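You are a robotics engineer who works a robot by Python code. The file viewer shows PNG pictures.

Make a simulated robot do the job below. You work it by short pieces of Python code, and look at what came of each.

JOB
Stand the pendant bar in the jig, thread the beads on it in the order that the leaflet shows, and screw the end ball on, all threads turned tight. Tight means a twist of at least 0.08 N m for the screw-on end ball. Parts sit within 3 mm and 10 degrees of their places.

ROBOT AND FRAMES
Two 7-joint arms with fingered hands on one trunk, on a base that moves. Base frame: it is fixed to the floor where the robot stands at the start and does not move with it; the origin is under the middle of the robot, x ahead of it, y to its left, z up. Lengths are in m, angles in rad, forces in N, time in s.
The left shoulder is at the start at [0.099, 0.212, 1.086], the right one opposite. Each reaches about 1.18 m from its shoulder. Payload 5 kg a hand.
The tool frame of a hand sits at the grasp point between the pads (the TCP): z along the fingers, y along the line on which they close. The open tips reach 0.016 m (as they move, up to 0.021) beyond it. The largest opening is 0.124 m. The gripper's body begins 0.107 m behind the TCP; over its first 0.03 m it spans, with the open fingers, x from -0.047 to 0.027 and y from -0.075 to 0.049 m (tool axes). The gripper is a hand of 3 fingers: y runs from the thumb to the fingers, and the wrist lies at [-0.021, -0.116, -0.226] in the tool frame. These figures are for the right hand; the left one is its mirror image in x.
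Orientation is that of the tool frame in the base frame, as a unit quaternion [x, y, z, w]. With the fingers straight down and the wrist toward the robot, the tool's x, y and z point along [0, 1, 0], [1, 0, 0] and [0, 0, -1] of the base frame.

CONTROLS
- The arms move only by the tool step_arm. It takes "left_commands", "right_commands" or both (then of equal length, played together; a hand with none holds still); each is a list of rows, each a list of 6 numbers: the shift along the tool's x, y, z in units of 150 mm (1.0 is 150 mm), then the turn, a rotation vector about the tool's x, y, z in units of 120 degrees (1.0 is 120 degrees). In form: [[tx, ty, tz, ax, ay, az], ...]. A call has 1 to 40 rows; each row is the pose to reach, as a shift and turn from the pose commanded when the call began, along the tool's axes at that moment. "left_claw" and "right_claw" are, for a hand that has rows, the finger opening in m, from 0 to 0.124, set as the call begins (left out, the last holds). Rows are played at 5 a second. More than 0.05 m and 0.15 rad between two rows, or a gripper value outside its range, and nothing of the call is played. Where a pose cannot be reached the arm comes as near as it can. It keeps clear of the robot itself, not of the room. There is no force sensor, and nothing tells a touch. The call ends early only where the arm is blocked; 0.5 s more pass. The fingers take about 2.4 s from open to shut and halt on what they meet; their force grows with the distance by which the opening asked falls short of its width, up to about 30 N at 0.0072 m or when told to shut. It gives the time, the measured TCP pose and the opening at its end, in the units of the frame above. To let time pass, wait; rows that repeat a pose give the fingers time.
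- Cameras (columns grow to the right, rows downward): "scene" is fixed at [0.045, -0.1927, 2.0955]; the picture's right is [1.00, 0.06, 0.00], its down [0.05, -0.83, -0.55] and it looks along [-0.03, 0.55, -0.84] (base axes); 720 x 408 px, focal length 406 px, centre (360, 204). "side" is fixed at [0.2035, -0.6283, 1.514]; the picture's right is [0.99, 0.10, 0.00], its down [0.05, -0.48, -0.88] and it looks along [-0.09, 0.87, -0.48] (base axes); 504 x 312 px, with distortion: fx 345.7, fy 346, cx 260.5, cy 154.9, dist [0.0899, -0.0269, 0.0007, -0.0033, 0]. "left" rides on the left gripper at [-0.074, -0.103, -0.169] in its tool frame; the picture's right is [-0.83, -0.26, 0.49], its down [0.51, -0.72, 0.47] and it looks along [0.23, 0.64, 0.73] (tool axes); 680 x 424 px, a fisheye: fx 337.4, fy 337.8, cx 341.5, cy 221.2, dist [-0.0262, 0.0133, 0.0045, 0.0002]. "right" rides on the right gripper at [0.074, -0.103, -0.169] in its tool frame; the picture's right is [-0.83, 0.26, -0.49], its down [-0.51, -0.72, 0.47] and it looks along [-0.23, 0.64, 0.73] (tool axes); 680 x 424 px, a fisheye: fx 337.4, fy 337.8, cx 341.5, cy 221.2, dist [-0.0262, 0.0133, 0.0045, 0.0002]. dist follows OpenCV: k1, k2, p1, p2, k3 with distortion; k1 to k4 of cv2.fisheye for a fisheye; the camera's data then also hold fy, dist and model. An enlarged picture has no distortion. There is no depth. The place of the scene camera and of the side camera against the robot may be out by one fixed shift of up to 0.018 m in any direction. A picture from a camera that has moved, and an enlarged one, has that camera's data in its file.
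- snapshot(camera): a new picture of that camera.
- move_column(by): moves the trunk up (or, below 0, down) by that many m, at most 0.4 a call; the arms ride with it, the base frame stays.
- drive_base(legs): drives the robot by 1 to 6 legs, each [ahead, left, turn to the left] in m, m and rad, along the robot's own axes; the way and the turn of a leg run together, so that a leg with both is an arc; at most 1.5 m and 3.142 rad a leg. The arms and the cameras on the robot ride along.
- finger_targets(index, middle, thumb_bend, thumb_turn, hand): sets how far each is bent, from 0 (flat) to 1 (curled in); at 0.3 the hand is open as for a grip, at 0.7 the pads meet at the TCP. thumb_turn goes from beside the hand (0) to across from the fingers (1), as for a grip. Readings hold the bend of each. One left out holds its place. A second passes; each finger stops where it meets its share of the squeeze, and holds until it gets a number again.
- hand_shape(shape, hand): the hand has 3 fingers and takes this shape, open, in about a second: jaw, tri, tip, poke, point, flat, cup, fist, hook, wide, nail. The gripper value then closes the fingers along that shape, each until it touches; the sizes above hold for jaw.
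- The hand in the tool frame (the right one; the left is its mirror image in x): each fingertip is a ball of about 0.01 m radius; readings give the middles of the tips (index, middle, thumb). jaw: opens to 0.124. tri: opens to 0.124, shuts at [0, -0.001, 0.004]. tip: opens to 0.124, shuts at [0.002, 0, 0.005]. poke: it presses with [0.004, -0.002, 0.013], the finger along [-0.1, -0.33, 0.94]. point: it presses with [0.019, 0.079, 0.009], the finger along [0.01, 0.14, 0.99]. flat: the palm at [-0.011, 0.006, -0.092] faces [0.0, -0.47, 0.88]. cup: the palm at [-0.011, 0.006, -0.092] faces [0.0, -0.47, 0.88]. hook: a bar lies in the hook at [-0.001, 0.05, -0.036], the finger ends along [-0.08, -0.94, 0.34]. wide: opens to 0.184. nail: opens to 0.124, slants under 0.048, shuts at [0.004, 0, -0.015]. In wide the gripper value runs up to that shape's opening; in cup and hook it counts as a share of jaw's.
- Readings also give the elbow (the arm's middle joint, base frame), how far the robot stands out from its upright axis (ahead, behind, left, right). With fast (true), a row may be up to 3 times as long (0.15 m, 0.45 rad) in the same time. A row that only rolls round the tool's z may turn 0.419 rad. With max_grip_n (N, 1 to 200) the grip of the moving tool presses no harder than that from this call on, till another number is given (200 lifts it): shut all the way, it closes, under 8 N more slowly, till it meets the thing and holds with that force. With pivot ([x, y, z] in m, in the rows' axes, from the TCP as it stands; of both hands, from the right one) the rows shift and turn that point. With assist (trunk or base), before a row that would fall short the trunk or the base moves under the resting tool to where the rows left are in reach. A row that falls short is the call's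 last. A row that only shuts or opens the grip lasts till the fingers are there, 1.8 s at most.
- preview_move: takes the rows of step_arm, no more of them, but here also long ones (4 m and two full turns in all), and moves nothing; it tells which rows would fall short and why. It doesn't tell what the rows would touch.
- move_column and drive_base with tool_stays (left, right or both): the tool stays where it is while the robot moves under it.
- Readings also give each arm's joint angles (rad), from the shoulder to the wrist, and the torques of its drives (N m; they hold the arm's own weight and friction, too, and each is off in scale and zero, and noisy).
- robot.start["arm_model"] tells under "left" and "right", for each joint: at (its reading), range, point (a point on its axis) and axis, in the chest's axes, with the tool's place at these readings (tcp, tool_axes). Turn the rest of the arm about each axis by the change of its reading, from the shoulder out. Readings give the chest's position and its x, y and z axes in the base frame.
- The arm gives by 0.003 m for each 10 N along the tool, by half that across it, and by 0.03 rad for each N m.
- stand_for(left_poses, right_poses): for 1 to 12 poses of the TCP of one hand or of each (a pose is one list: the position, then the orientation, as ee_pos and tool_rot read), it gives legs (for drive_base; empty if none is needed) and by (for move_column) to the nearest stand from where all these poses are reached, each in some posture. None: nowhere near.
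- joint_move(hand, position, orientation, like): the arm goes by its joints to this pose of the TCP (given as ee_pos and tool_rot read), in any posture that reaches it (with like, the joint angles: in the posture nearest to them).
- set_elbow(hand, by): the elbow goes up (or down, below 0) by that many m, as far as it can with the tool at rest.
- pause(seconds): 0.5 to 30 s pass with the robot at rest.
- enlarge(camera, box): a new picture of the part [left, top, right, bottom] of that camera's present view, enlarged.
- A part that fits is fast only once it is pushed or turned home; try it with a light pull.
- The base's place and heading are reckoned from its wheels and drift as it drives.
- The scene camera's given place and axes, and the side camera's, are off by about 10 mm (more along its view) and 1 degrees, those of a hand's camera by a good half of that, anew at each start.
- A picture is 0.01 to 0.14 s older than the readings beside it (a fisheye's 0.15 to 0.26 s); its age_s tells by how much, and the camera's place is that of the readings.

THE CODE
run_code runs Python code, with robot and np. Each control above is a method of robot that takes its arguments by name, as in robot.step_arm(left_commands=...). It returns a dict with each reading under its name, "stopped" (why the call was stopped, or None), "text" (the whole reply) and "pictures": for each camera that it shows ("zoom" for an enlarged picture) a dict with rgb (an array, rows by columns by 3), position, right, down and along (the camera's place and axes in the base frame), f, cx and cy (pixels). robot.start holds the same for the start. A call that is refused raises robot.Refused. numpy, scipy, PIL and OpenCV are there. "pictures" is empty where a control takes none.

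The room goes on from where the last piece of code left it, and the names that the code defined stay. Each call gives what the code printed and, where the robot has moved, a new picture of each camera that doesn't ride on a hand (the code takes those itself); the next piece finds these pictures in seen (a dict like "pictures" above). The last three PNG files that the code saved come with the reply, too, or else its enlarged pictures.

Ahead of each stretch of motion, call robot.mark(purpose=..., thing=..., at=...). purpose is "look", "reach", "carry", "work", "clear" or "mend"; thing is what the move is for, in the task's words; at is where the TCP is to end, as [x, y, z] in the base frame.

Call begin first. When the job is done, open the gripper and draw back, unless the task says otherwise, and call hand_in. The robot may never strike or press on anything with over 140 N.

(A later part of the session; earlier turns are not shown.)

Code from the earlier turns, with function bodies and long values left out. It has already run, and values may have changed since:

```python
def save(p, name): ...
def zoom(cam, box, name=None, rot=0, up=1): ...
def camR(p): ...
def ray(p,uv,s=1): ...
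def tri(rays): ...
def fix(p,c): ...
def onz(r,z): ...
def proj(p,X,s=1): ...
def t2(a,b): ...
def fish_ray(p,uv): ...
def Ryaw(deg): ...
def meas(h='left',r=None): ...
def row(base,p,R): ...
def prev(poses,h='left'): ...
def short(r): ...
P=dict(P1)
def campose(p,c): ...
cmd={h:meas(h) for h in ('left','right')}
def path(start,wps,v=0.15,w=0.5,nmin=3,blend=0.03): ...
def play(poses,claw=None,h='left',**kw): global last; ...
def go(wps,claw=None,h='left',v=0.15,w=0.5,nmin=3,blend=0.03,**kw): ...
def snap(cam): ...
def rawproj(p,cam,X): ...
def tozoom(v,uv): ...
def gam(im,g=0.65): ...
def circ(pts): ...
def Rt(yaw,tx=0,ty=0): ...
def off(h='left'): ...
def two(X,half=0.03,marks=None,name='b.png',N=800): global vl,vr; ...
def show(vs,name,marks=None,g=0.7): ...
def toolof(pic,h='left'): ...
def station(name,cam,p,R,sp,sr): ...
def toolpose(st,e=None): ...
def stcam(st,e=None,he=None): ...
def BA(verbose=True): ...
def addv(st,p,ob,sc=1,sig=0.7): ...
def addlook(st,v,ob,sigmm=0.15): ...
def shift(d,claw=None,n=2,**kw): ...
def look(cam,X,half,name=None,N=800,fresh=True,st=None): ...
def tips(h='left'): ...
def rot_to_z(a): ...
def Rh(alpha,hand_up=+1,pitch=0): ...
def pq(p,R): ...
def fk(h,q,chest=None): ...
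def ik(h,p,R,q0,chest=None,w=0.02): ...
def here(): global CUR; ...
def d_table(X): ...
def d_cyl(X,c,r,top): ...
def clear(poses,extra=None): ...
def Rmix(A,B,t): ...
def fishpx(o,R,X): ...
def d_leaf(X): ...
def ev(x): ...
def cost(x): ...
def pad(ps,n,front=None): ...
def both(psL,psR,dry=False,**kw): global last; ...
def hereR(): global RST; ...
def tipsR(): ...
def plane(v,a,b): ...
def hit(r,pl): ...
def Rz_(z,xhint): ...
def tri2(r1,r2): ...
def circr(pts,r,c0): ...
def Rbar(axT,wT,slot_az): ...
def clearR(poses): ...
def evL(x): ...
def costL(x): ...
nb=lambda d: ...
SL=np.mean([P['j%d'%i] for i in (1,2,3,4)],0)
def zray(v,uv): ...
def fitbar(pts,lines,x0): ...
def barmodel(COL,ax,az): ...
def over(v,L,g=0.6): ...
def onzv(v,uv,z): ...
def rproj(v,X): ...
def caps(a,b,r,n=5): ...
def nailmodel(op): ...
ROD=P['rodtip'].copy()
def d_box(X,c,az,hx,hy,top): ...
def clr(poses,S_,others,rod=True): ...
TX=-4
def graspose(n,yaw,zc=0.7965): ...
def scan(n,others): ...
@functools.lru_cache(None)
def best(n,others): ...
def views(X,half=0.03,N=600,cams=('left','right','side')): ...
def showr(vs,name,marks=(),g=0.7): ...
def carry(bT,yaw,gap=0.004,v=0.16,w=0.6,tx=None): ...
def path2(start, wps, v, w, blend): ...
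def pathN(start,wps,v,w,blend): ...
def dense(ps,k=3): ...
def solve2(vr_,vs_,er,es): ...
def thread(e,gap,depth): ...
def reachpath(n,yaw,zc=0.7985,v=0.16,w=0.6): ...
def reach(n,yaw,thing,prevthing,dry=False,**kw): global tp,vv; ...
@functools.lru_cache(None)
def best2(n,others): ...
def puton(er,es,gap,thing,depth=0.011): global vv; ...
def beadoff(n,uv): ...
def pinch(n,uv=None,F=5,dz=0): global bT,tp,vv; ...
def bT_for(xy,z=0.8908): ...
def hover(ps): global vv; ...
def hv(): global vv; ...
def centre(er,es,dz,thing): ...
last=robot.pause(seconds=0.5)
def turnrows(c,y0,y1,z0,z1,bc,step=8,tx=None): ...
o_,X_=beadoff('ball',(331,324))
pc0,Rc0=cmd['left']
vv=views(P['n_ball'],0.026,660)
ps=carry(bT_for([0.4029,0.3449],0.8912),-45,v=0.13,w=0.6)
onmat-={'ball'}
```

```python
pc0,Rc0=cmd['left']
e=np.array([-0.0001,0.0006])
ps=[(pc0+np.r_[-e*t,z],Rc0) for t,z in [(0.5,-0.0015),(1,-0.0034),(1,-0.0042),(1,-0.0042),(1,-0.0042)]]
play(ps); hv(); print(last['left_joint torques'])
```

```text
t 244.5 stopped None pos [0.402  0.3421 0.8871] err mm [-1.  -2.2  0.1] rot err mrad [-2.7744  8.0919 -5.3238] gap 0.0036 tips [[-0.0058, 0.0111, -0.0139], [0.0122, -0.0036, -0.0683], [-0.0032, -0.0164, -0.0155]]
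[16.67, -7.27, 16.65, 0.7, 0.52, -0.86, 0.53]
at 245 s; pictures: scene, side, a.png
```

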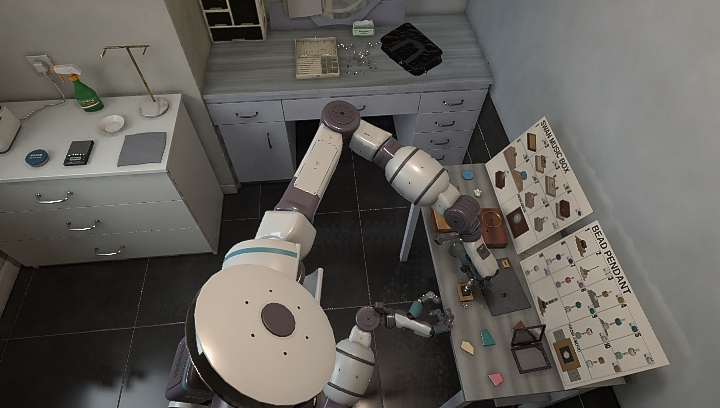

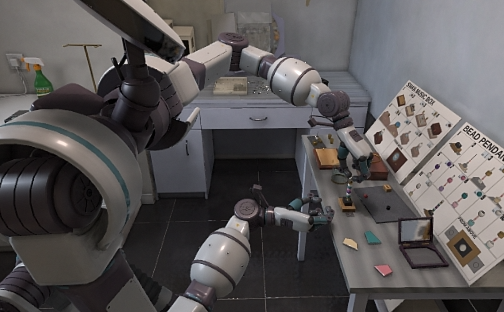

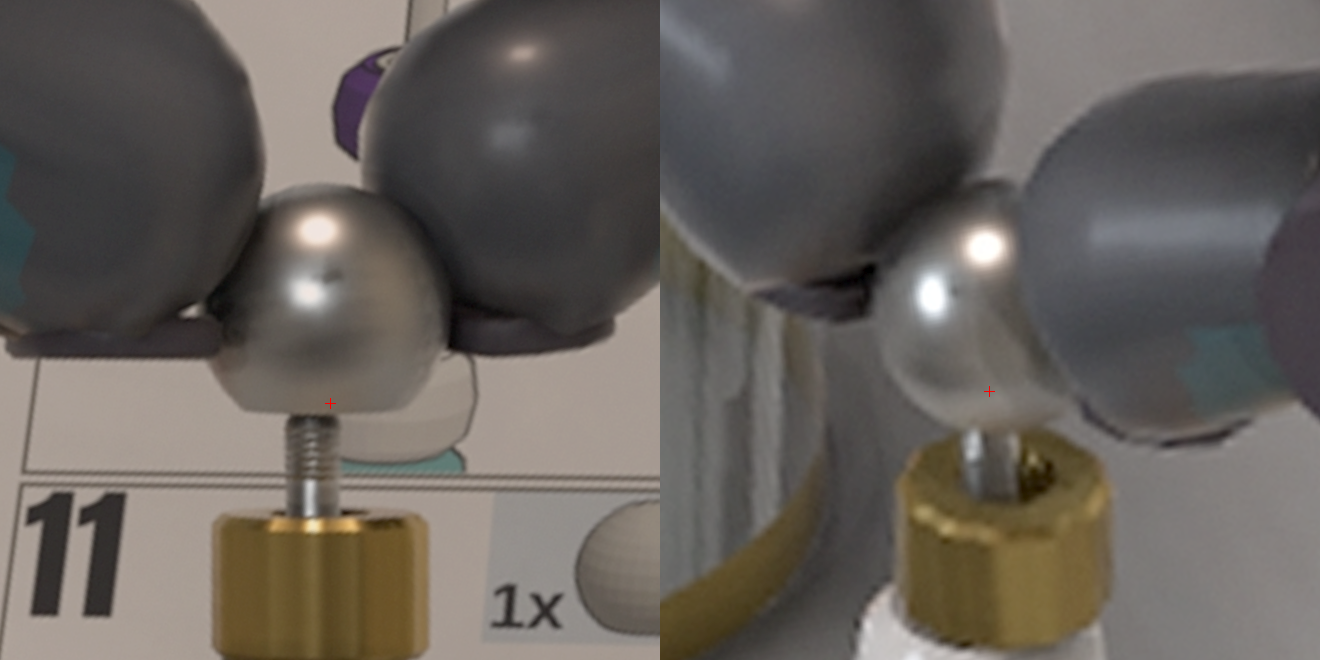

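```python
pc0,Rc0=cmd['left']
ps=[(pc0+np.r_[-0.0002*t,0.0002*t,z],Rc0) for t,z in [(1,-0.0008),(1,-0.0017),(1,-0.0025),(1,-0.003),(1,-0.003),(1,-0.003)]]
play(ps); hv(); print(last['left_joint torques'])
```

```text
t 245.8 stopped None pos [0.4011 0.3436 0.8835] err mm [-1.7 -0.9 -0.5] rot err mrad [-2.7744  8.0919 -5.3238] gap 0.0036 tips [[-0.0058, 0.0111, -0.0139], [0.0122, -0.0036, -0.0683], [-0.0032, -0.0164, -0.0155]]
[17.1, -7.26, 16.19, 0.5, 0.51, -0.8, 0.56]
at 246 s; pictures: scene, side, a.png
```

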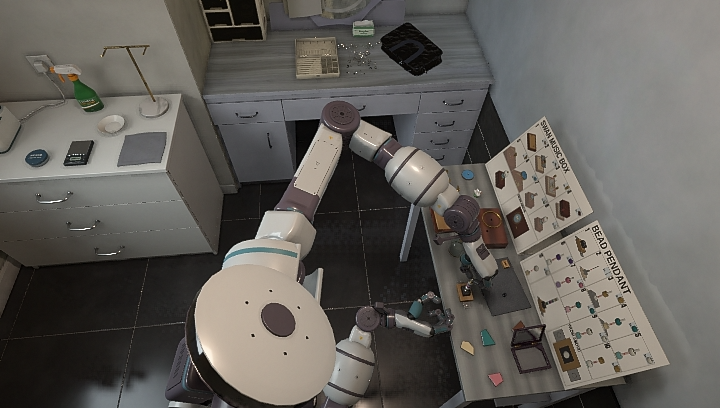

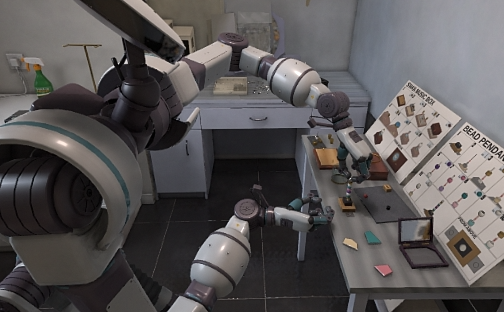

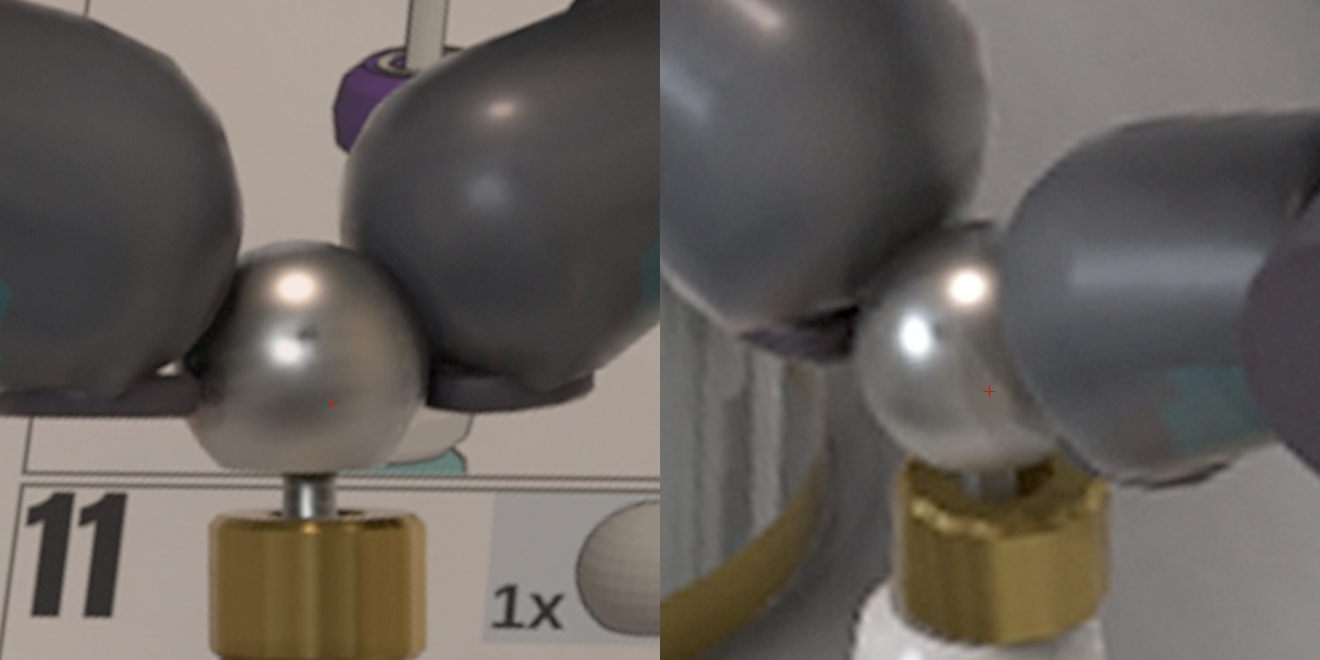

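```python
pc0,Rc0=cmd['left']
ps=[(pc0+np.r_[0.0002*t,-0.0003*t,z],Rc0) for t,z in [(0.5,-0.0007),(1,-0.0014),(1,-0.0018),(1,-0.0018),(1,-0.0018)]]
play(ps); print(last['left_joint torques'])
def hb():
    global vv
    vv=[None]+views(ROD+[0,0,-0.002],0.014,660,('right','side'))
    showr(vv[1:],'a.png',[])
hb()
```

```text
t 246.9 stopped None pos [0.4008 0.3427 0.882 ] err mm [-2.2 -1.5 -0.2] rot err mrad [-2.7744  8.0919 -5.3238] gap 0.0036 tips [[-0.0058, 0.0111, -0.0139], [0.0122, -0.0036, -0.0683], [-0.0032, -0.0164, -0.0155]]
[16.77, -6.96, 15.74, 0.38, 0.59, -0.65, 0.52]
at 247 s; pictures: scene, side, a.png
```

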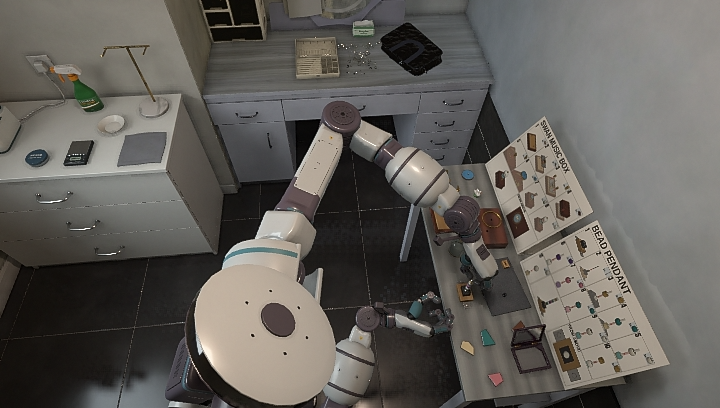

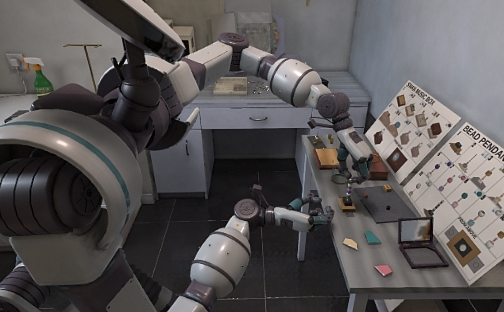

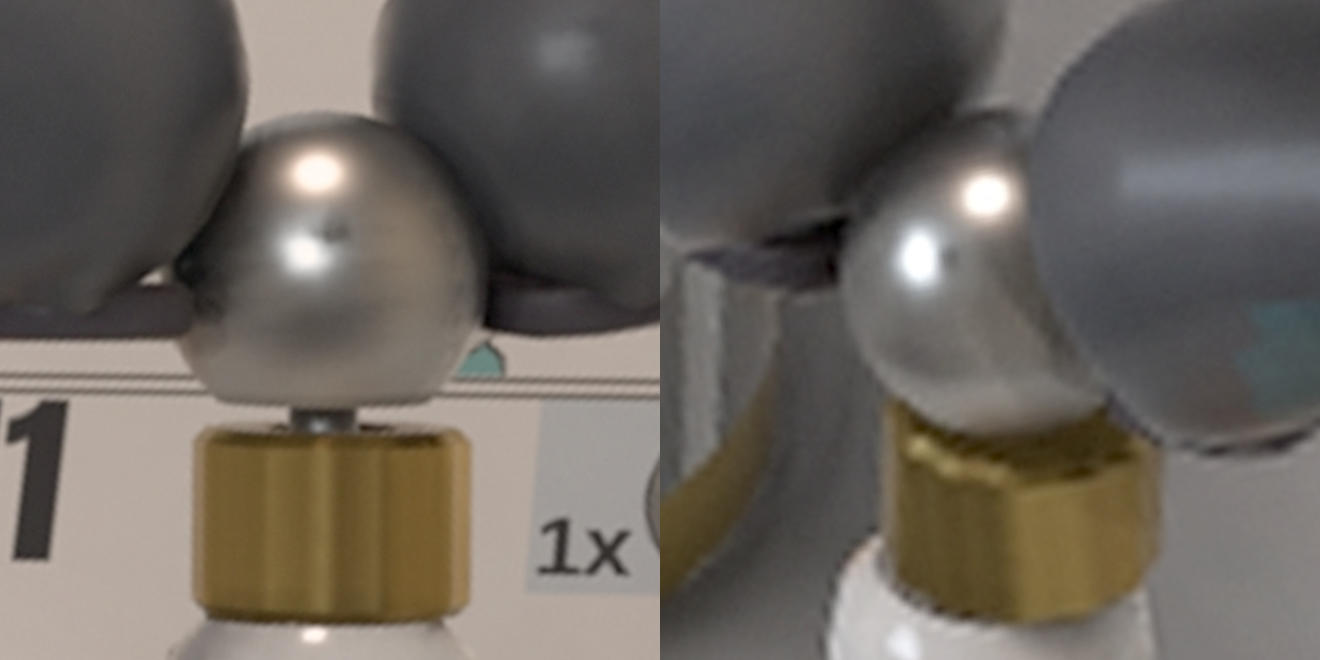

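```python
OFFJ=np.array([-0.0019,-0.0010,0.0])
BC=np.array([0.3947,0.3411,0.8889])
pc0,Rc0=cmd['left']; bc=Rc0.T@(BC-pc0-OFFJ); print(bc*1000,'tips mid',(np.array(last['left_fingertips'][0])+last['left_fingertips'][2])/2*1000)
def stroke(y0,y1,bc,z0,z1,step=8.2,ease=2,tx=None):
    n=int(np.ceil(abs(y1-y0)/step))+ease
    w_=np.ones(n)
    for k in range(ease): w_[k]=w_[-1-k]=(k+1)/(ease+1)
    u_=np.cumsum(w_)/w_.sum(); o=[]
    for t in u_:
        Rr=Rt(y0+(y1-y0)*t,TX if tx is None else tx); o.append((np.r_[BC[:2],z0+(z1-z0)*t]-OFFJ-Rr@bc,Rr))
    return o
ps=stroke(-45,-208,bc,BC[2],BC[2]-0.0005)
print(len(ps),clr([(p_+OFFJ,R_) for p_,R_ in ps],nailmodel(0.008),onmat,rod=False)); r_=prev(ps); print(r_['text'])
q=np.array(last['left_joint angles'])
for p_,R_ in ps[::3]+ps[-1:]:
    q,e1,e2=ik('left',p_,R_,q); print(q.round(2),round(e1,4),fk('left',q)[2][3].round(2))
```

```text
[-6.0104 -2.5658 -6.8958] tips mid [ -4.5   -2.65 -14.7 ]
22 {'dome': (0.0723, 4, 27), 'jig': (0.0758, 21, 15), 'right': (0.0789, 14, 6)}
every row is in reach
left fingertips at the last pose, as now bent (base frame): [[0.384, 0.347, 0.897], [0.391, 0.323, 0.951], [0.406, 0.332, 0.897]]
[ 2.44  1.37 -2.12  2.   -1.38  0.64  2.79] 0.0 [-0.04  0.68  1.2 ]
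[ 2.33  1.31 -2.01  1.86 -1.    0.83  2.19] 0.0 [-0.01  0.67  1.2 ]
[ 2.27  1.2  -1.94  1.72 -0.82  1.11  1.75] 0.0 [0.04 0.65 1.2 ]
[ 2.24  1.08 -1.92  1.6  -0.79  1.38  1.42] 0.0 [0.09 0.62 1.2 ]
[ 2.23  0.98 -1.92  1.54 -0.84  1.62  1.13] 0.0 [0.13 0.59 1.2 ]
[ 2.24  0.9  -1.94  1.54 -0.95  1.8   0.84] 0.0 [0.16 0.56 1.21]
[ 2.26  0.84 -1.96  1.6  -1.12  1.91  0.54] 0.0 [0.18 0.55 1.22]
[ 2.28  0.83 -1.98  1.67 -1.26  1.95  0.34] 0.0 [0.18 0.54 1.22]
[ 2.28  0.83 -1.98  1.67 -1.26  1.95  0.34] 0.0 [0.18 0.54 1.22]
at 247 s; pictures: scene, side
```

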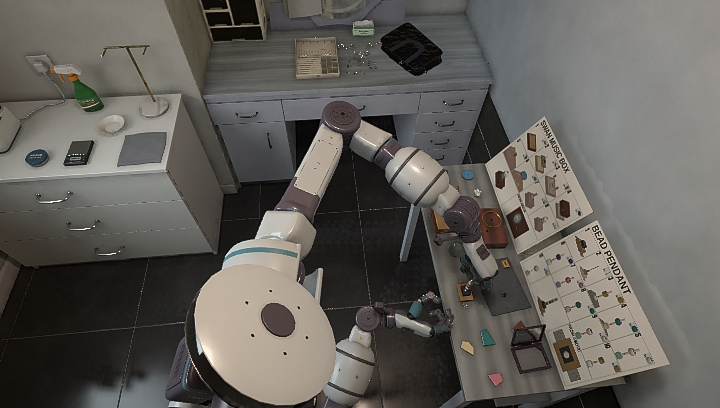

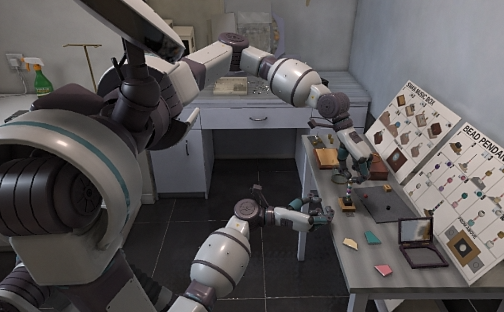

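```python
ps=stroke(-45,-200,bc,BC[2],BC[2]-0.0005)
robot.mark(purpose='work',thing='end ball',at=[float(x) for x in ps[-1][0]])
play(ps+[ps[-1]]*2); print(last['left_joint torques'],last['left_joint angles'])
hb()
showr(views(ROD+[0,0,-0.035],0.052,660,('right','side')),'b.png',[ROD])
```

```text
t 251.6 stopped None pos [0.3895 0.3369 0.8825] err mm [-2.1871 -0.592   0.8   ] rot err mrad [-1.2329  6.515  -3.4375] gap 0.0042 tips [[-0.0058, 0.0111, -0.0139], [0.0122, -0.0036, -0.0683], [-0.0032, -0.0164, -0.0155]]
[26.95, -2.76, 13.1, -2.08, 0.33, 1.17, 0.62] [2.309, 0.819, -2.047, 1.641, -1.161, 1.895, 0.419]
at 252 s; pictures: scene, side, a.png, b.png
```

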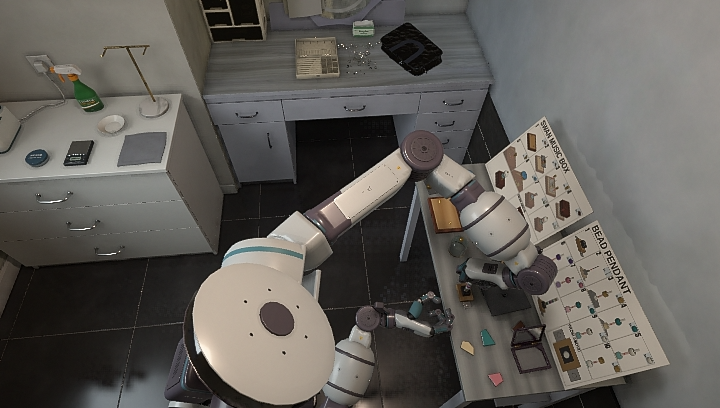

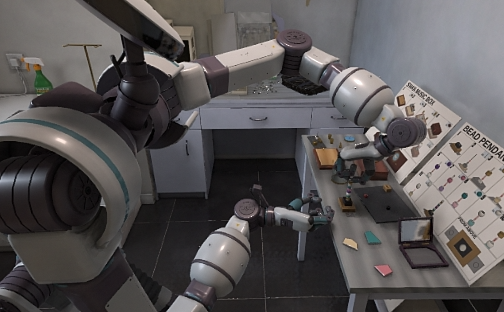

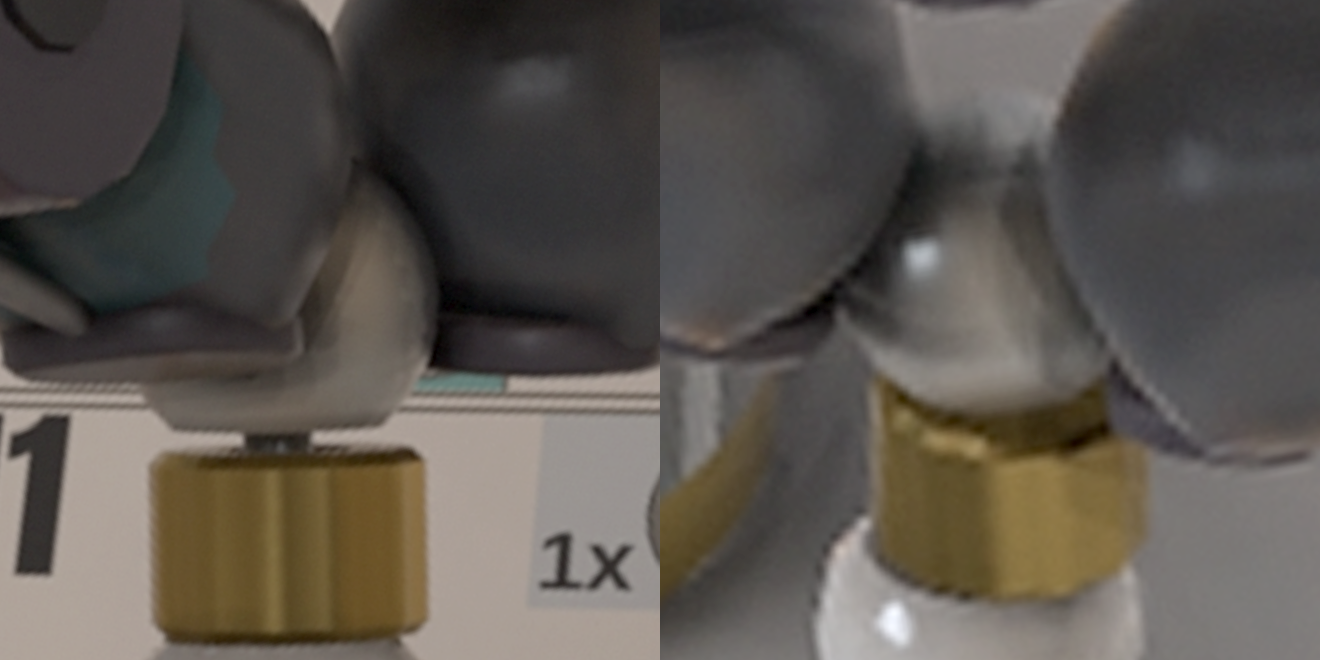

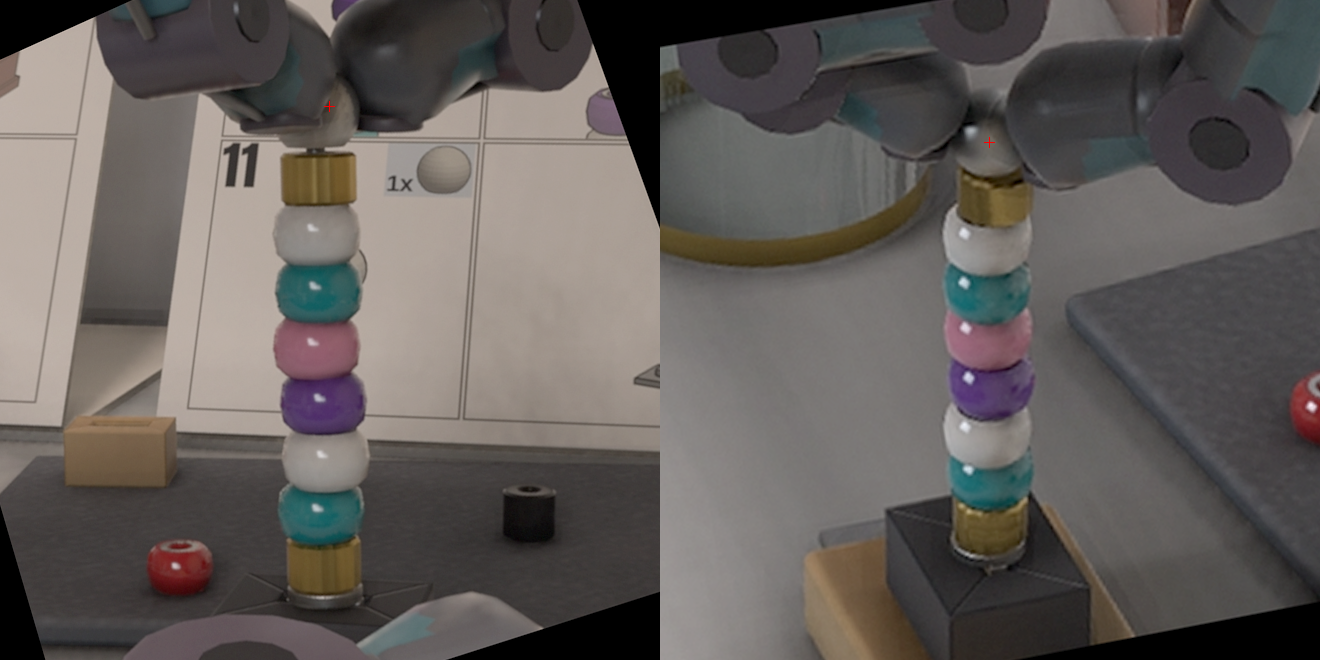

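```python
BC=np.array([0.3944,0.3407,0.8886])
bc2=np.array([-0.0050,-0.0020,-0.0137])
def back(y0,y1,bcA,bcB,step=13):
    n=int(np.ceil(abs(y1-y0)/step))+2; w_=np.ones(n); w_[0]=w_[-1]=1/3; w_[1]=w_[-2]=2/3
    u_=np.cumsum(w_)/w_.sum(); o=[]
    for t in u_:
        Rr=Rt(y0+(y1-y0)*t,TX); o.append((BC-OFFJ-Rr@(bcA+(bcB-bcA)*t),Rr))
    return o
ps=back(-200,-15,bc,bc2)
t=prev(ps)['text']; print(len(ps),t); print(clr([(p_+OFFJ,R_) for p_,R_ in ps],nailmodel(0.034),onmat,rod=0.0075))
```

```text
17 left hand would fall short: row 15, 16 (row 15: joint 3, 7 at its end (1 is at the shoulder); short by 0.002 m and 0.227 rad; another posture of the arm reaches the last pose; with assist the robot looks for a place from which the rows are in reach)
left fingertips at the last pose, as now bent (base frame): [[0.406, 0.337, 0.89], [0.394, 0.359, 0.944], [0.381, 0.347, 0.89]]
{'rod': (0.0085, 16, 15), 'dome': (0.0622, 10, 23), 'right': (0.0687, 4, 7)}
at 252 s; pictures: scene, side
```

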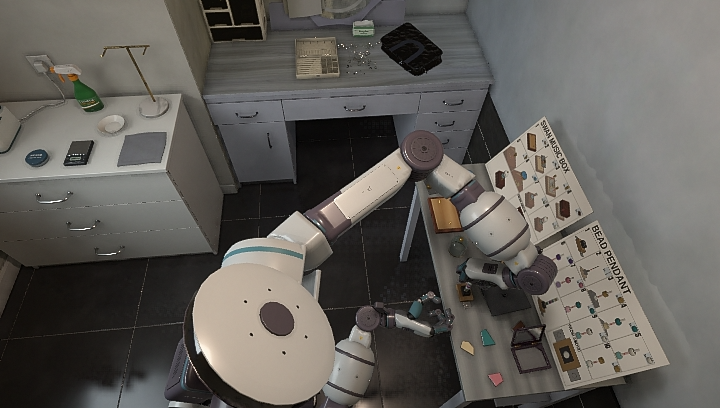

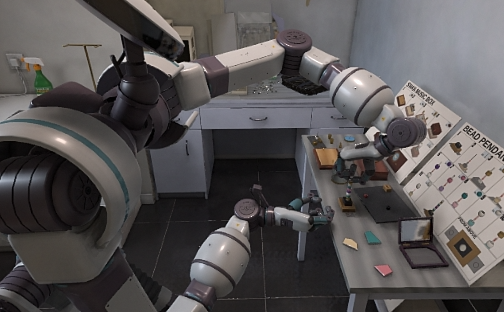

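```python
ps=back(-200,-42,bc,bc2)
t=prev(ps)['text']; print(len(ps),t.split('\n')[0])
if 'every row' in t:
    robot.mark(purpose='reach',thing='end ball',at=[float(x) for x in ps[-1][0]])
    play([cmd['left']]*2,claw=0.032,max_grip_n=20)
    play(ps+[ps[-1]]*2,fast=True); print(last['left_joint angles'])
    here()
    vv=views(BC+[0,0,-0.002],0.024,660); tp=tips(); showr(vv,'a.png',[BC,tp[0],tp[2]])
    hb_=views(ROD+[0,0,-0.002],0.014,660,('right',))+views(SL+[0,0,0.002],0.014,660,('right','side')); showr(hb_,'b.png',[])
```

```text
15 every row is in reach
t 253.2 stopped None pos [0.3893 0.3376 0.8809] err mm [-2.3871  0.108  -0.8   ] rot err mrad [-1.1767  6.5604 -2.2935] gap 0.0312 tips [[-0.0043, 0.0264, -0.0134], [0.0114, -0.0041, -0.0572], [-0.003, -0.0277, -0.0171]]
t 256.9 stopped None pos [0.3998 0.3427 0.8755] err mm [-2.0385 -0.7413  0.4271] rot err mrad [-4.7034  0.3302 -5.5031] gap 0.0312 tips [[-0.0043, 0.0264, -0.0134], [0.0114, -0.0041, -0.0572], [-0.003, -0.0277, -0.0171]]
[2.478, 1.379, -2.187, 2.037, -1.513, 0.6, 2.983]
L79 tool at [0.3996 0.3428 0.8757] read-cmd [-2.3928 -0.707   0.9883]
at 257 s; pictures: scene, side, a.png, b.png
```

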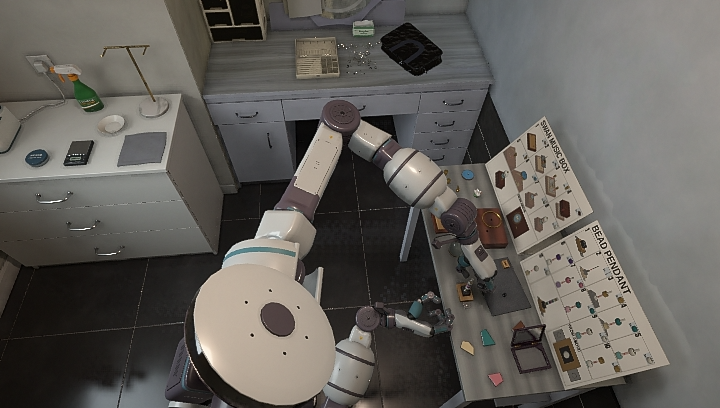

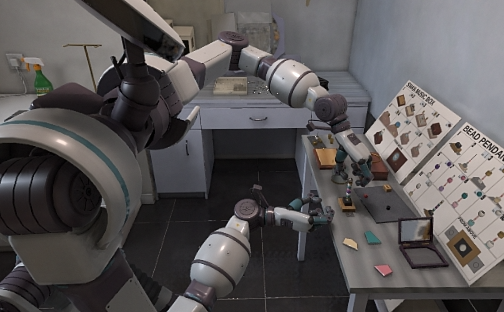

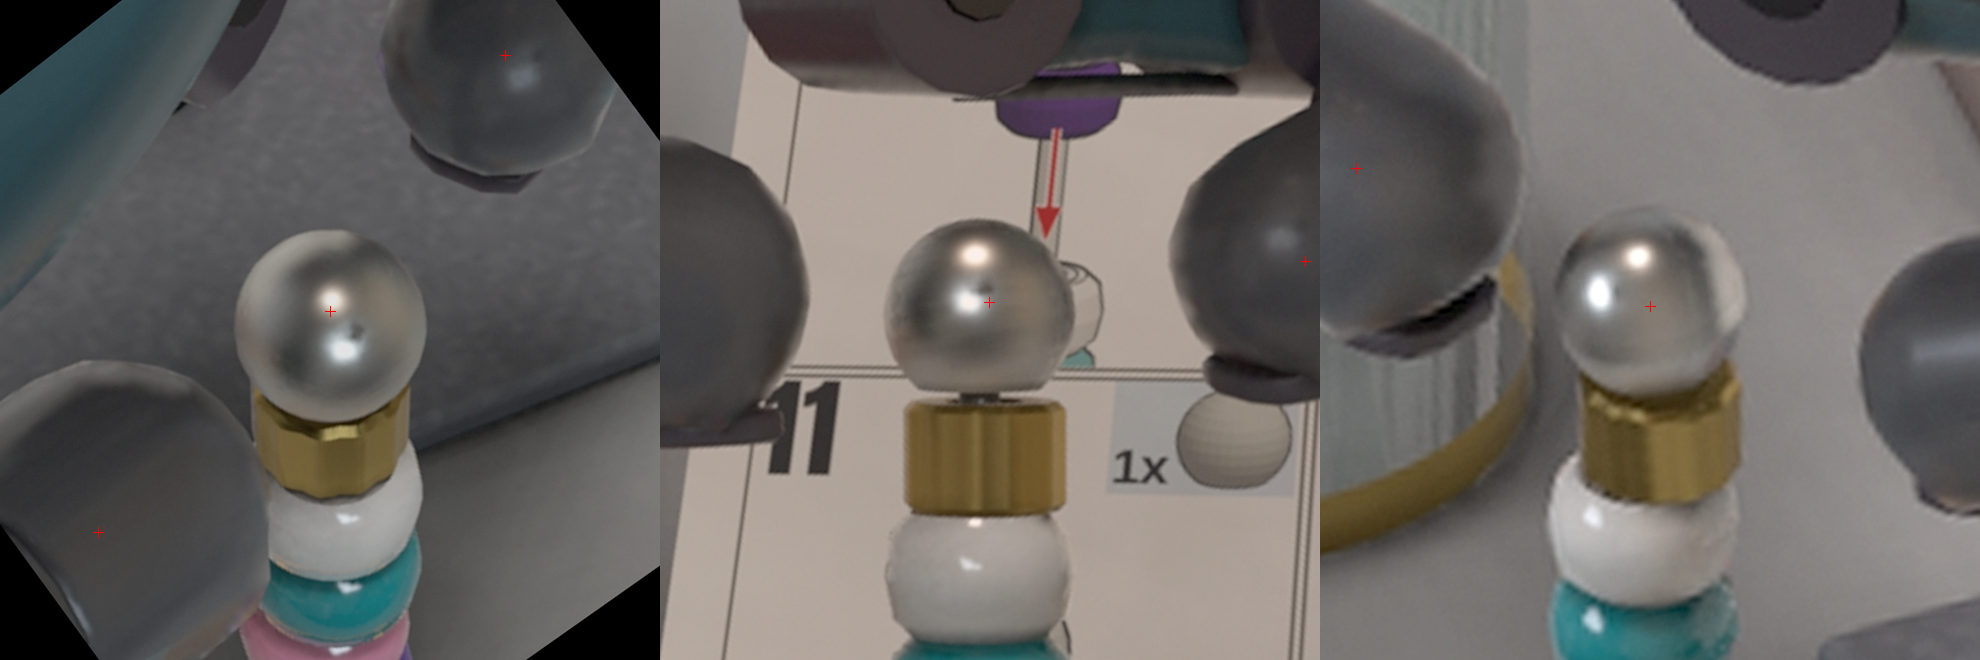

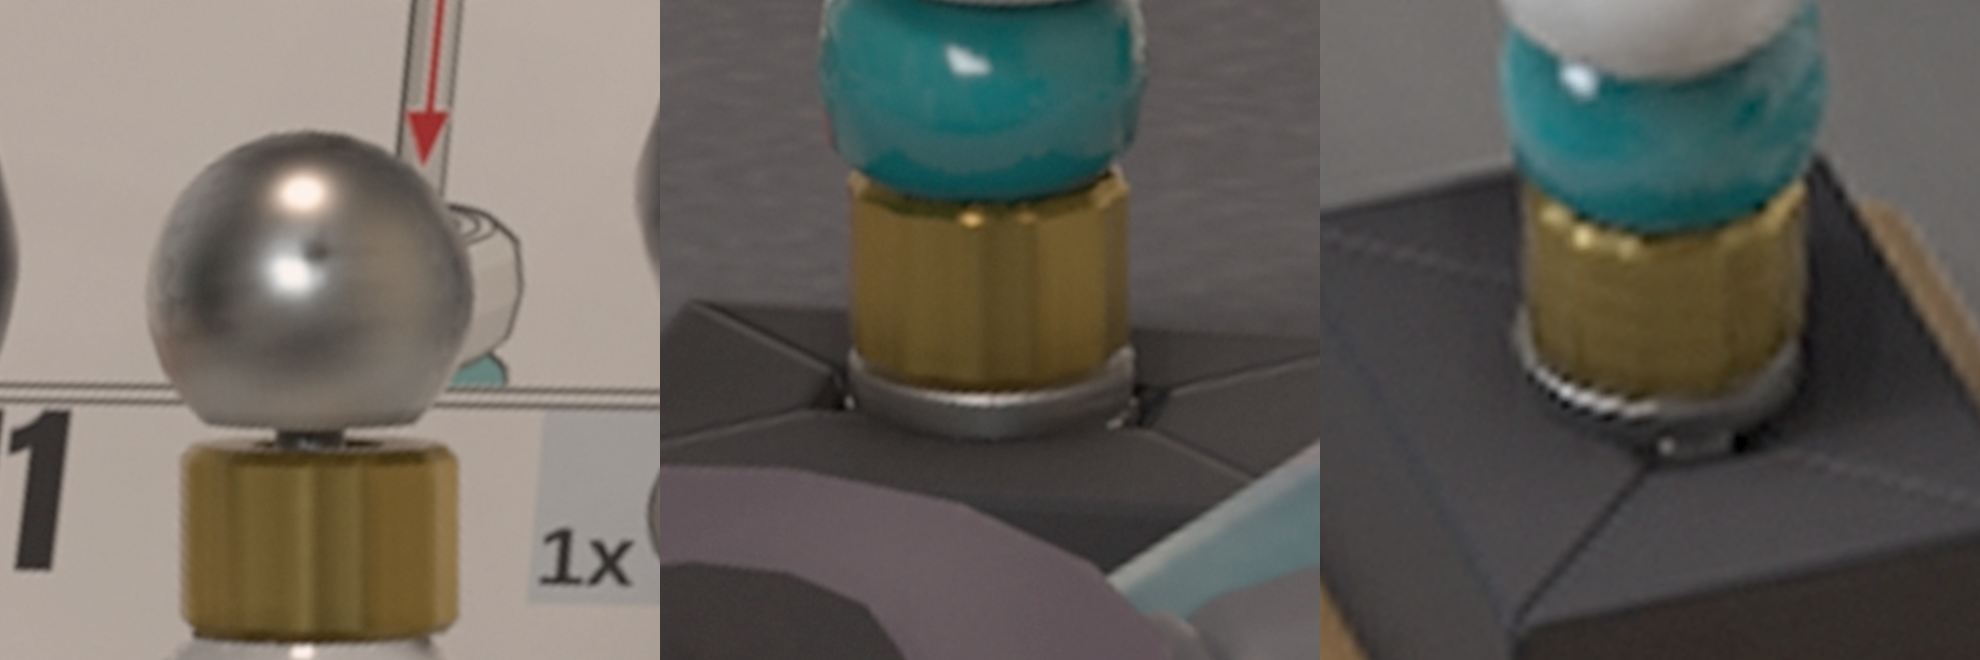

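```python
BC=np.array([0.3938,0.3401,0.8871])   # working aim, with the seen offsets
Rr=Rt(-42,TX); pg=BC-OFFJ-Rr@bc2
robot.mark(purpose='work',thing='end ball',at=[float(x) for x in pg])
play([(pg,Rr)]*4,claw=0.0,max_grip_n=14); print(last['left_joint torques'])
here()
vv=views(np.array([0.3944,0.3407,0.8866]),0.020,660); tp=tips(); showr(vv,'a.png',[tp[0],tp[2]])
```

```text
t 258.1 stopped None pos [0.3992 0.3428 0.8746] err mm [-2.0385 -0.0413  1.0271] rot err mrad [-4.6769  0.2666 -7.3321] gap 0.008 tips [[-0.006, 0.0125, -0.0135], [0.0114, -0.0041, -0.0572], [-0.0033, -0.0195, -0.0161]]
[16.26, -8.21, 15.53, 0.66, 0.51, -0.67, 0.59]
L80 tool at [0.3986 0.3426 0.8743] read-cmd [-3.354  -0.0552  1.132 ]
at 258 s; pictures: scene, side, a.png
```

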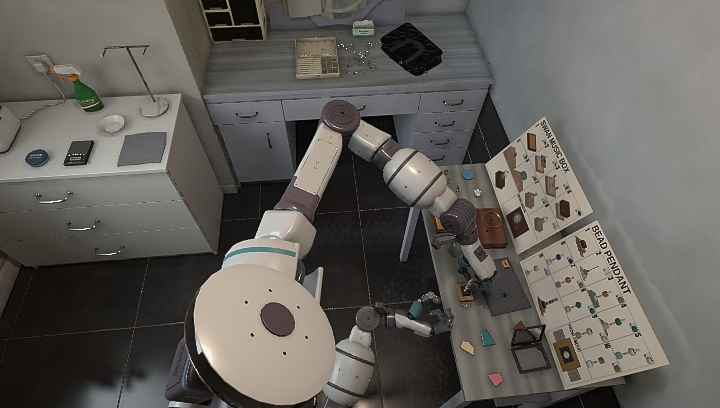

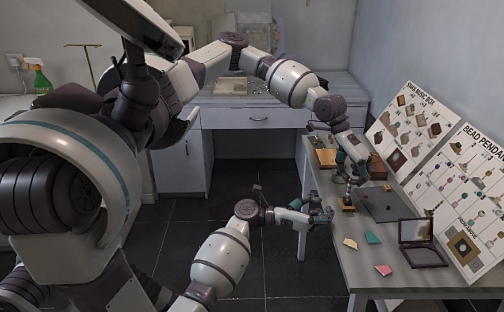

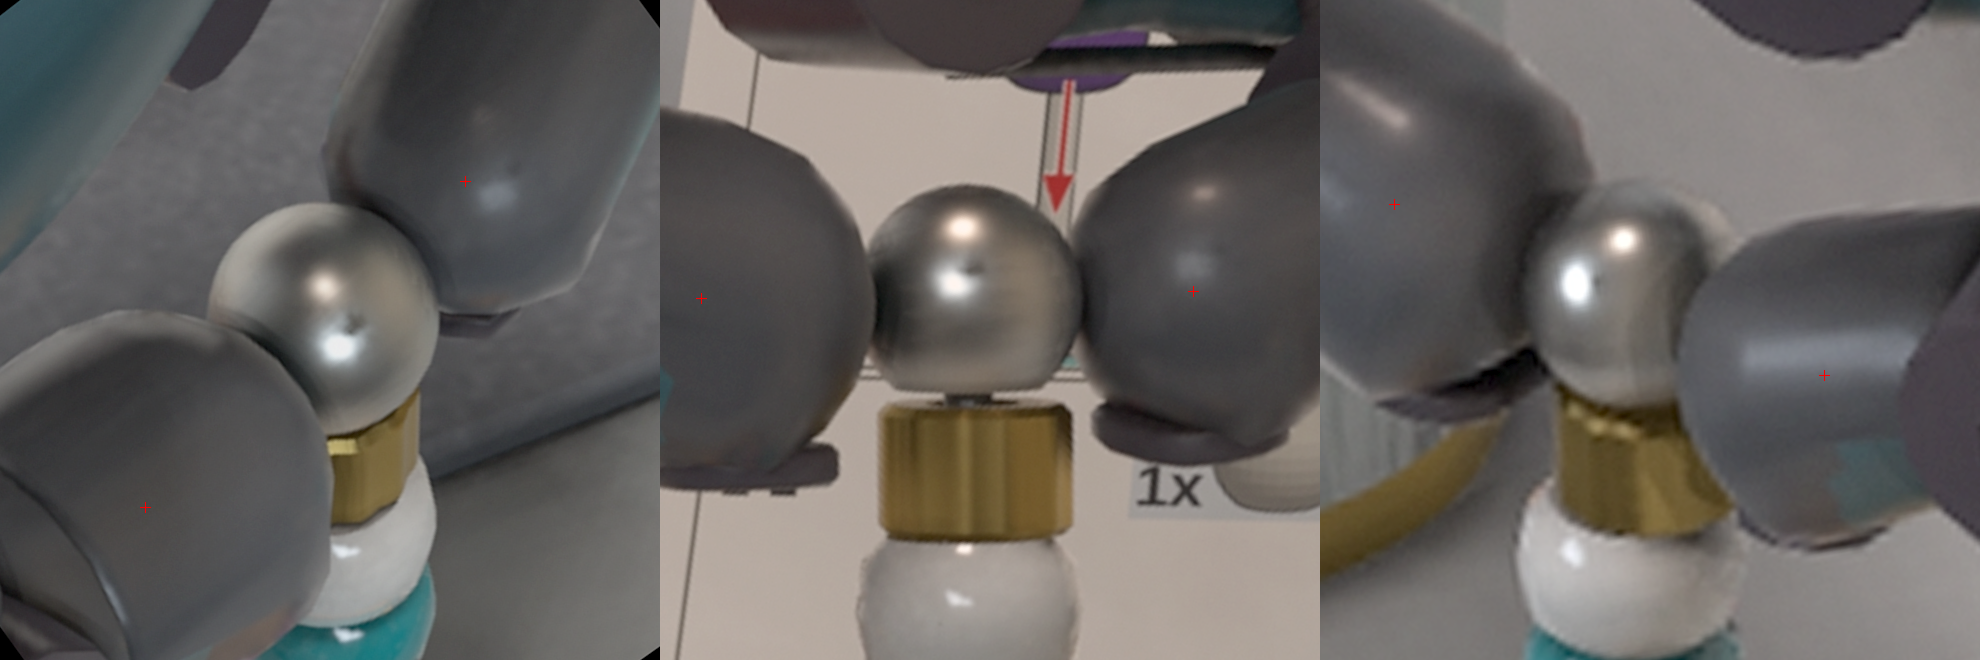

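```python
bc3=np.array([-0.0048,-0.0030,-0.0137])
BC=cmd['left'][0]+OFFJ+cmd['left'][1]@bc3; print(BC)
ps=stroke(-42,-200,bc3,BC[2],BC[2]-0.0004)
t=prev(ps)['text']; print(len(ps),t.split('\n')[0])
if 'every row' in t:
    robot.mark(purpose='work',thing='end ball',at=[float(x) for x in ps[-1][0]])
    play(ps+[ps[-1]]*2); print(last['left_joint torques'],last['left_joint angles'])
    here()
    vv=views(np.array([0.3944,0.3407,0.8866]),0.018,660); showr(vv,'a.png',[])
    showr(views(SL+[0,0,0.002],0.014,660,('right','side')),'b.png',[])
```

```text
[0.3932 0.3409 0.887 ]
22 every row is in reach
t 263.3 stopped None pos [0.3876 0.3393 0.8733] err mm [-2.1406  0.544   0.1271] rot err mrad [-2.6086 -1.85   -0.7068] gap 0.0011 tips [[-0.0062, 0.0088, -0.0123], [0.0114, -0.0015, -0.0717], [-0.0012, -0.0158, -0.0175]]
[28.12, -2.22, 14.05, -2.13, 0.43, 1.51, 0.56] [2.32, 0.82, -2.07, 1.648, -1.161, 1.874, 0.415]
L81 tool at [0.3875 0.3382 0.8734] read-cmd [-2.5431 -0.6246  0.156 ]
at 263 s; pictures: scene, side, a.png, b.png
```

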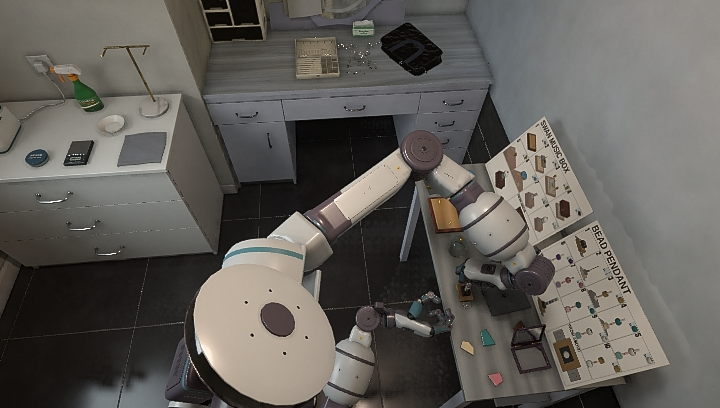

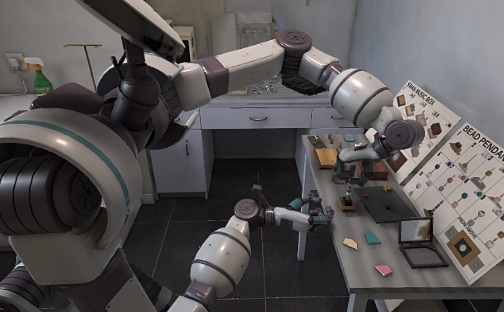

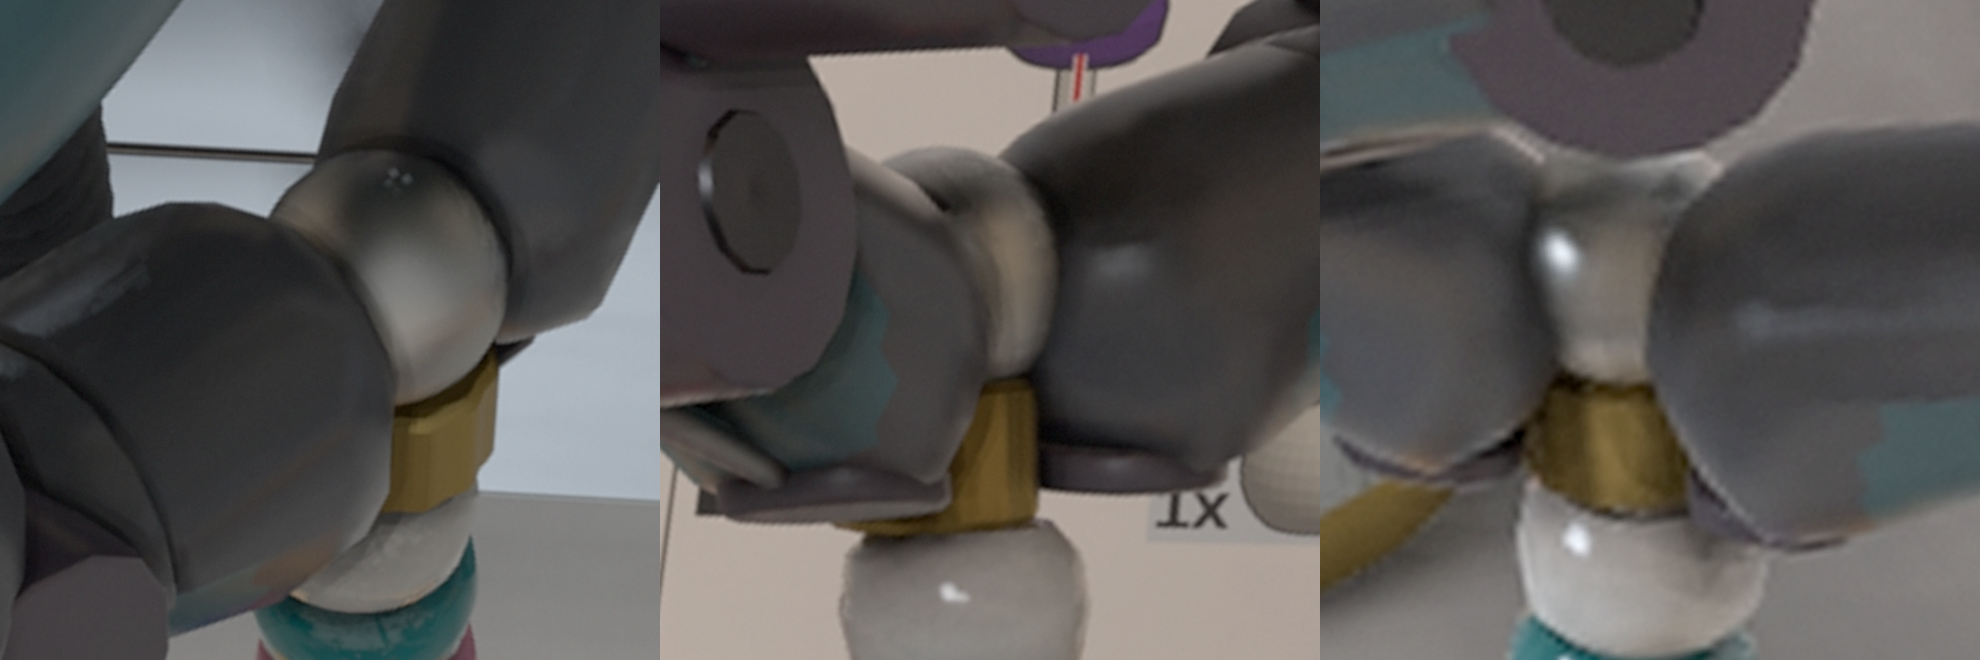

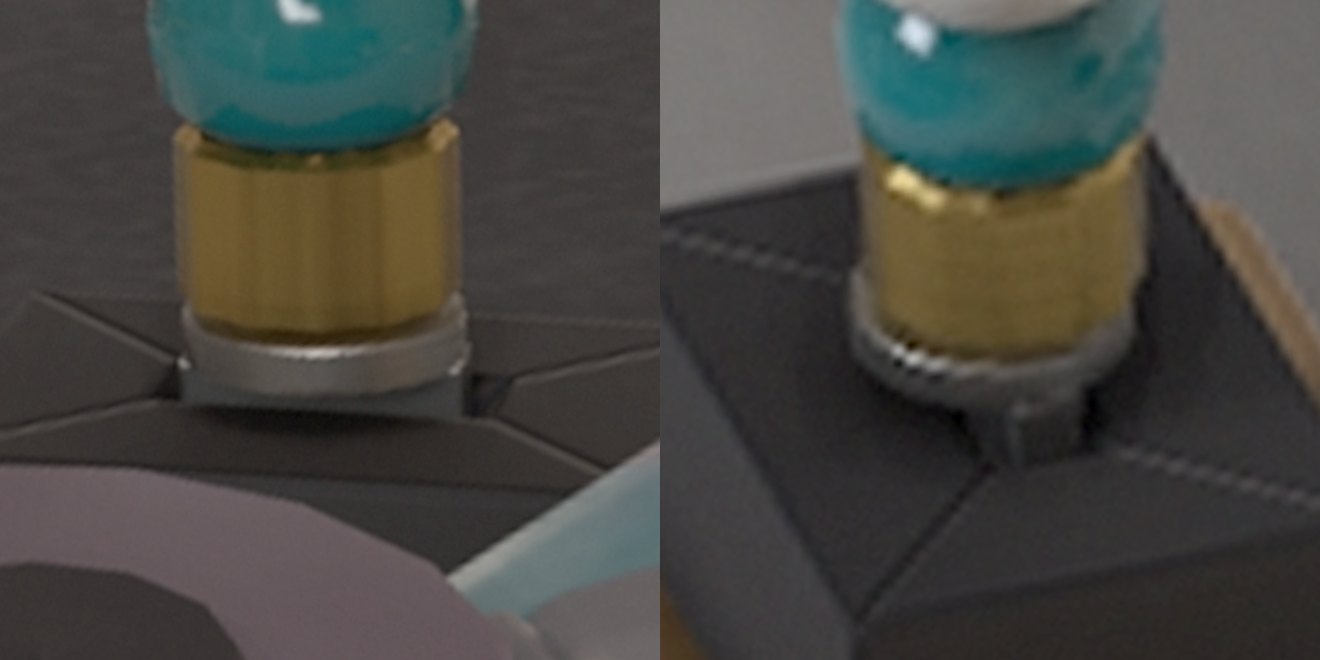

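```python
pc0,Rc0=cmd['left']
robot.mark(purpose='reach',thing='end ball',at=[0.401,0.343,0.875])
play([(pc0+[0,0,-0.0012],Rc0)]*3,claw=0.032,max_grip_n=20); print(last['left_joint torques'])
v0=views(ROD+[0,0,-0.002],0.014,660,('right','side'))+views(SL+[0,0,0.002],0.014,660,('side',)); showr(v0,'a.png',[])
```

```text
t 264.4 stopped None pos [0.3882 0.3375 0.8723] err mm [-1.5406 -1.256   0.3271] rot err mrad [-2.6086 -1.85   -0.7068] gap 0.0191 tips [[-0.0054, 0.0179, -0.0134], [0.0124, -0.0031, -0.0671], [-0.0036, -0.0226, -0.0157]]
[28.44, -2.3, 14.35, -1.92, 0.47, 1.52, 0.59]
at 264 s; pictures: scene, side, a.png
```

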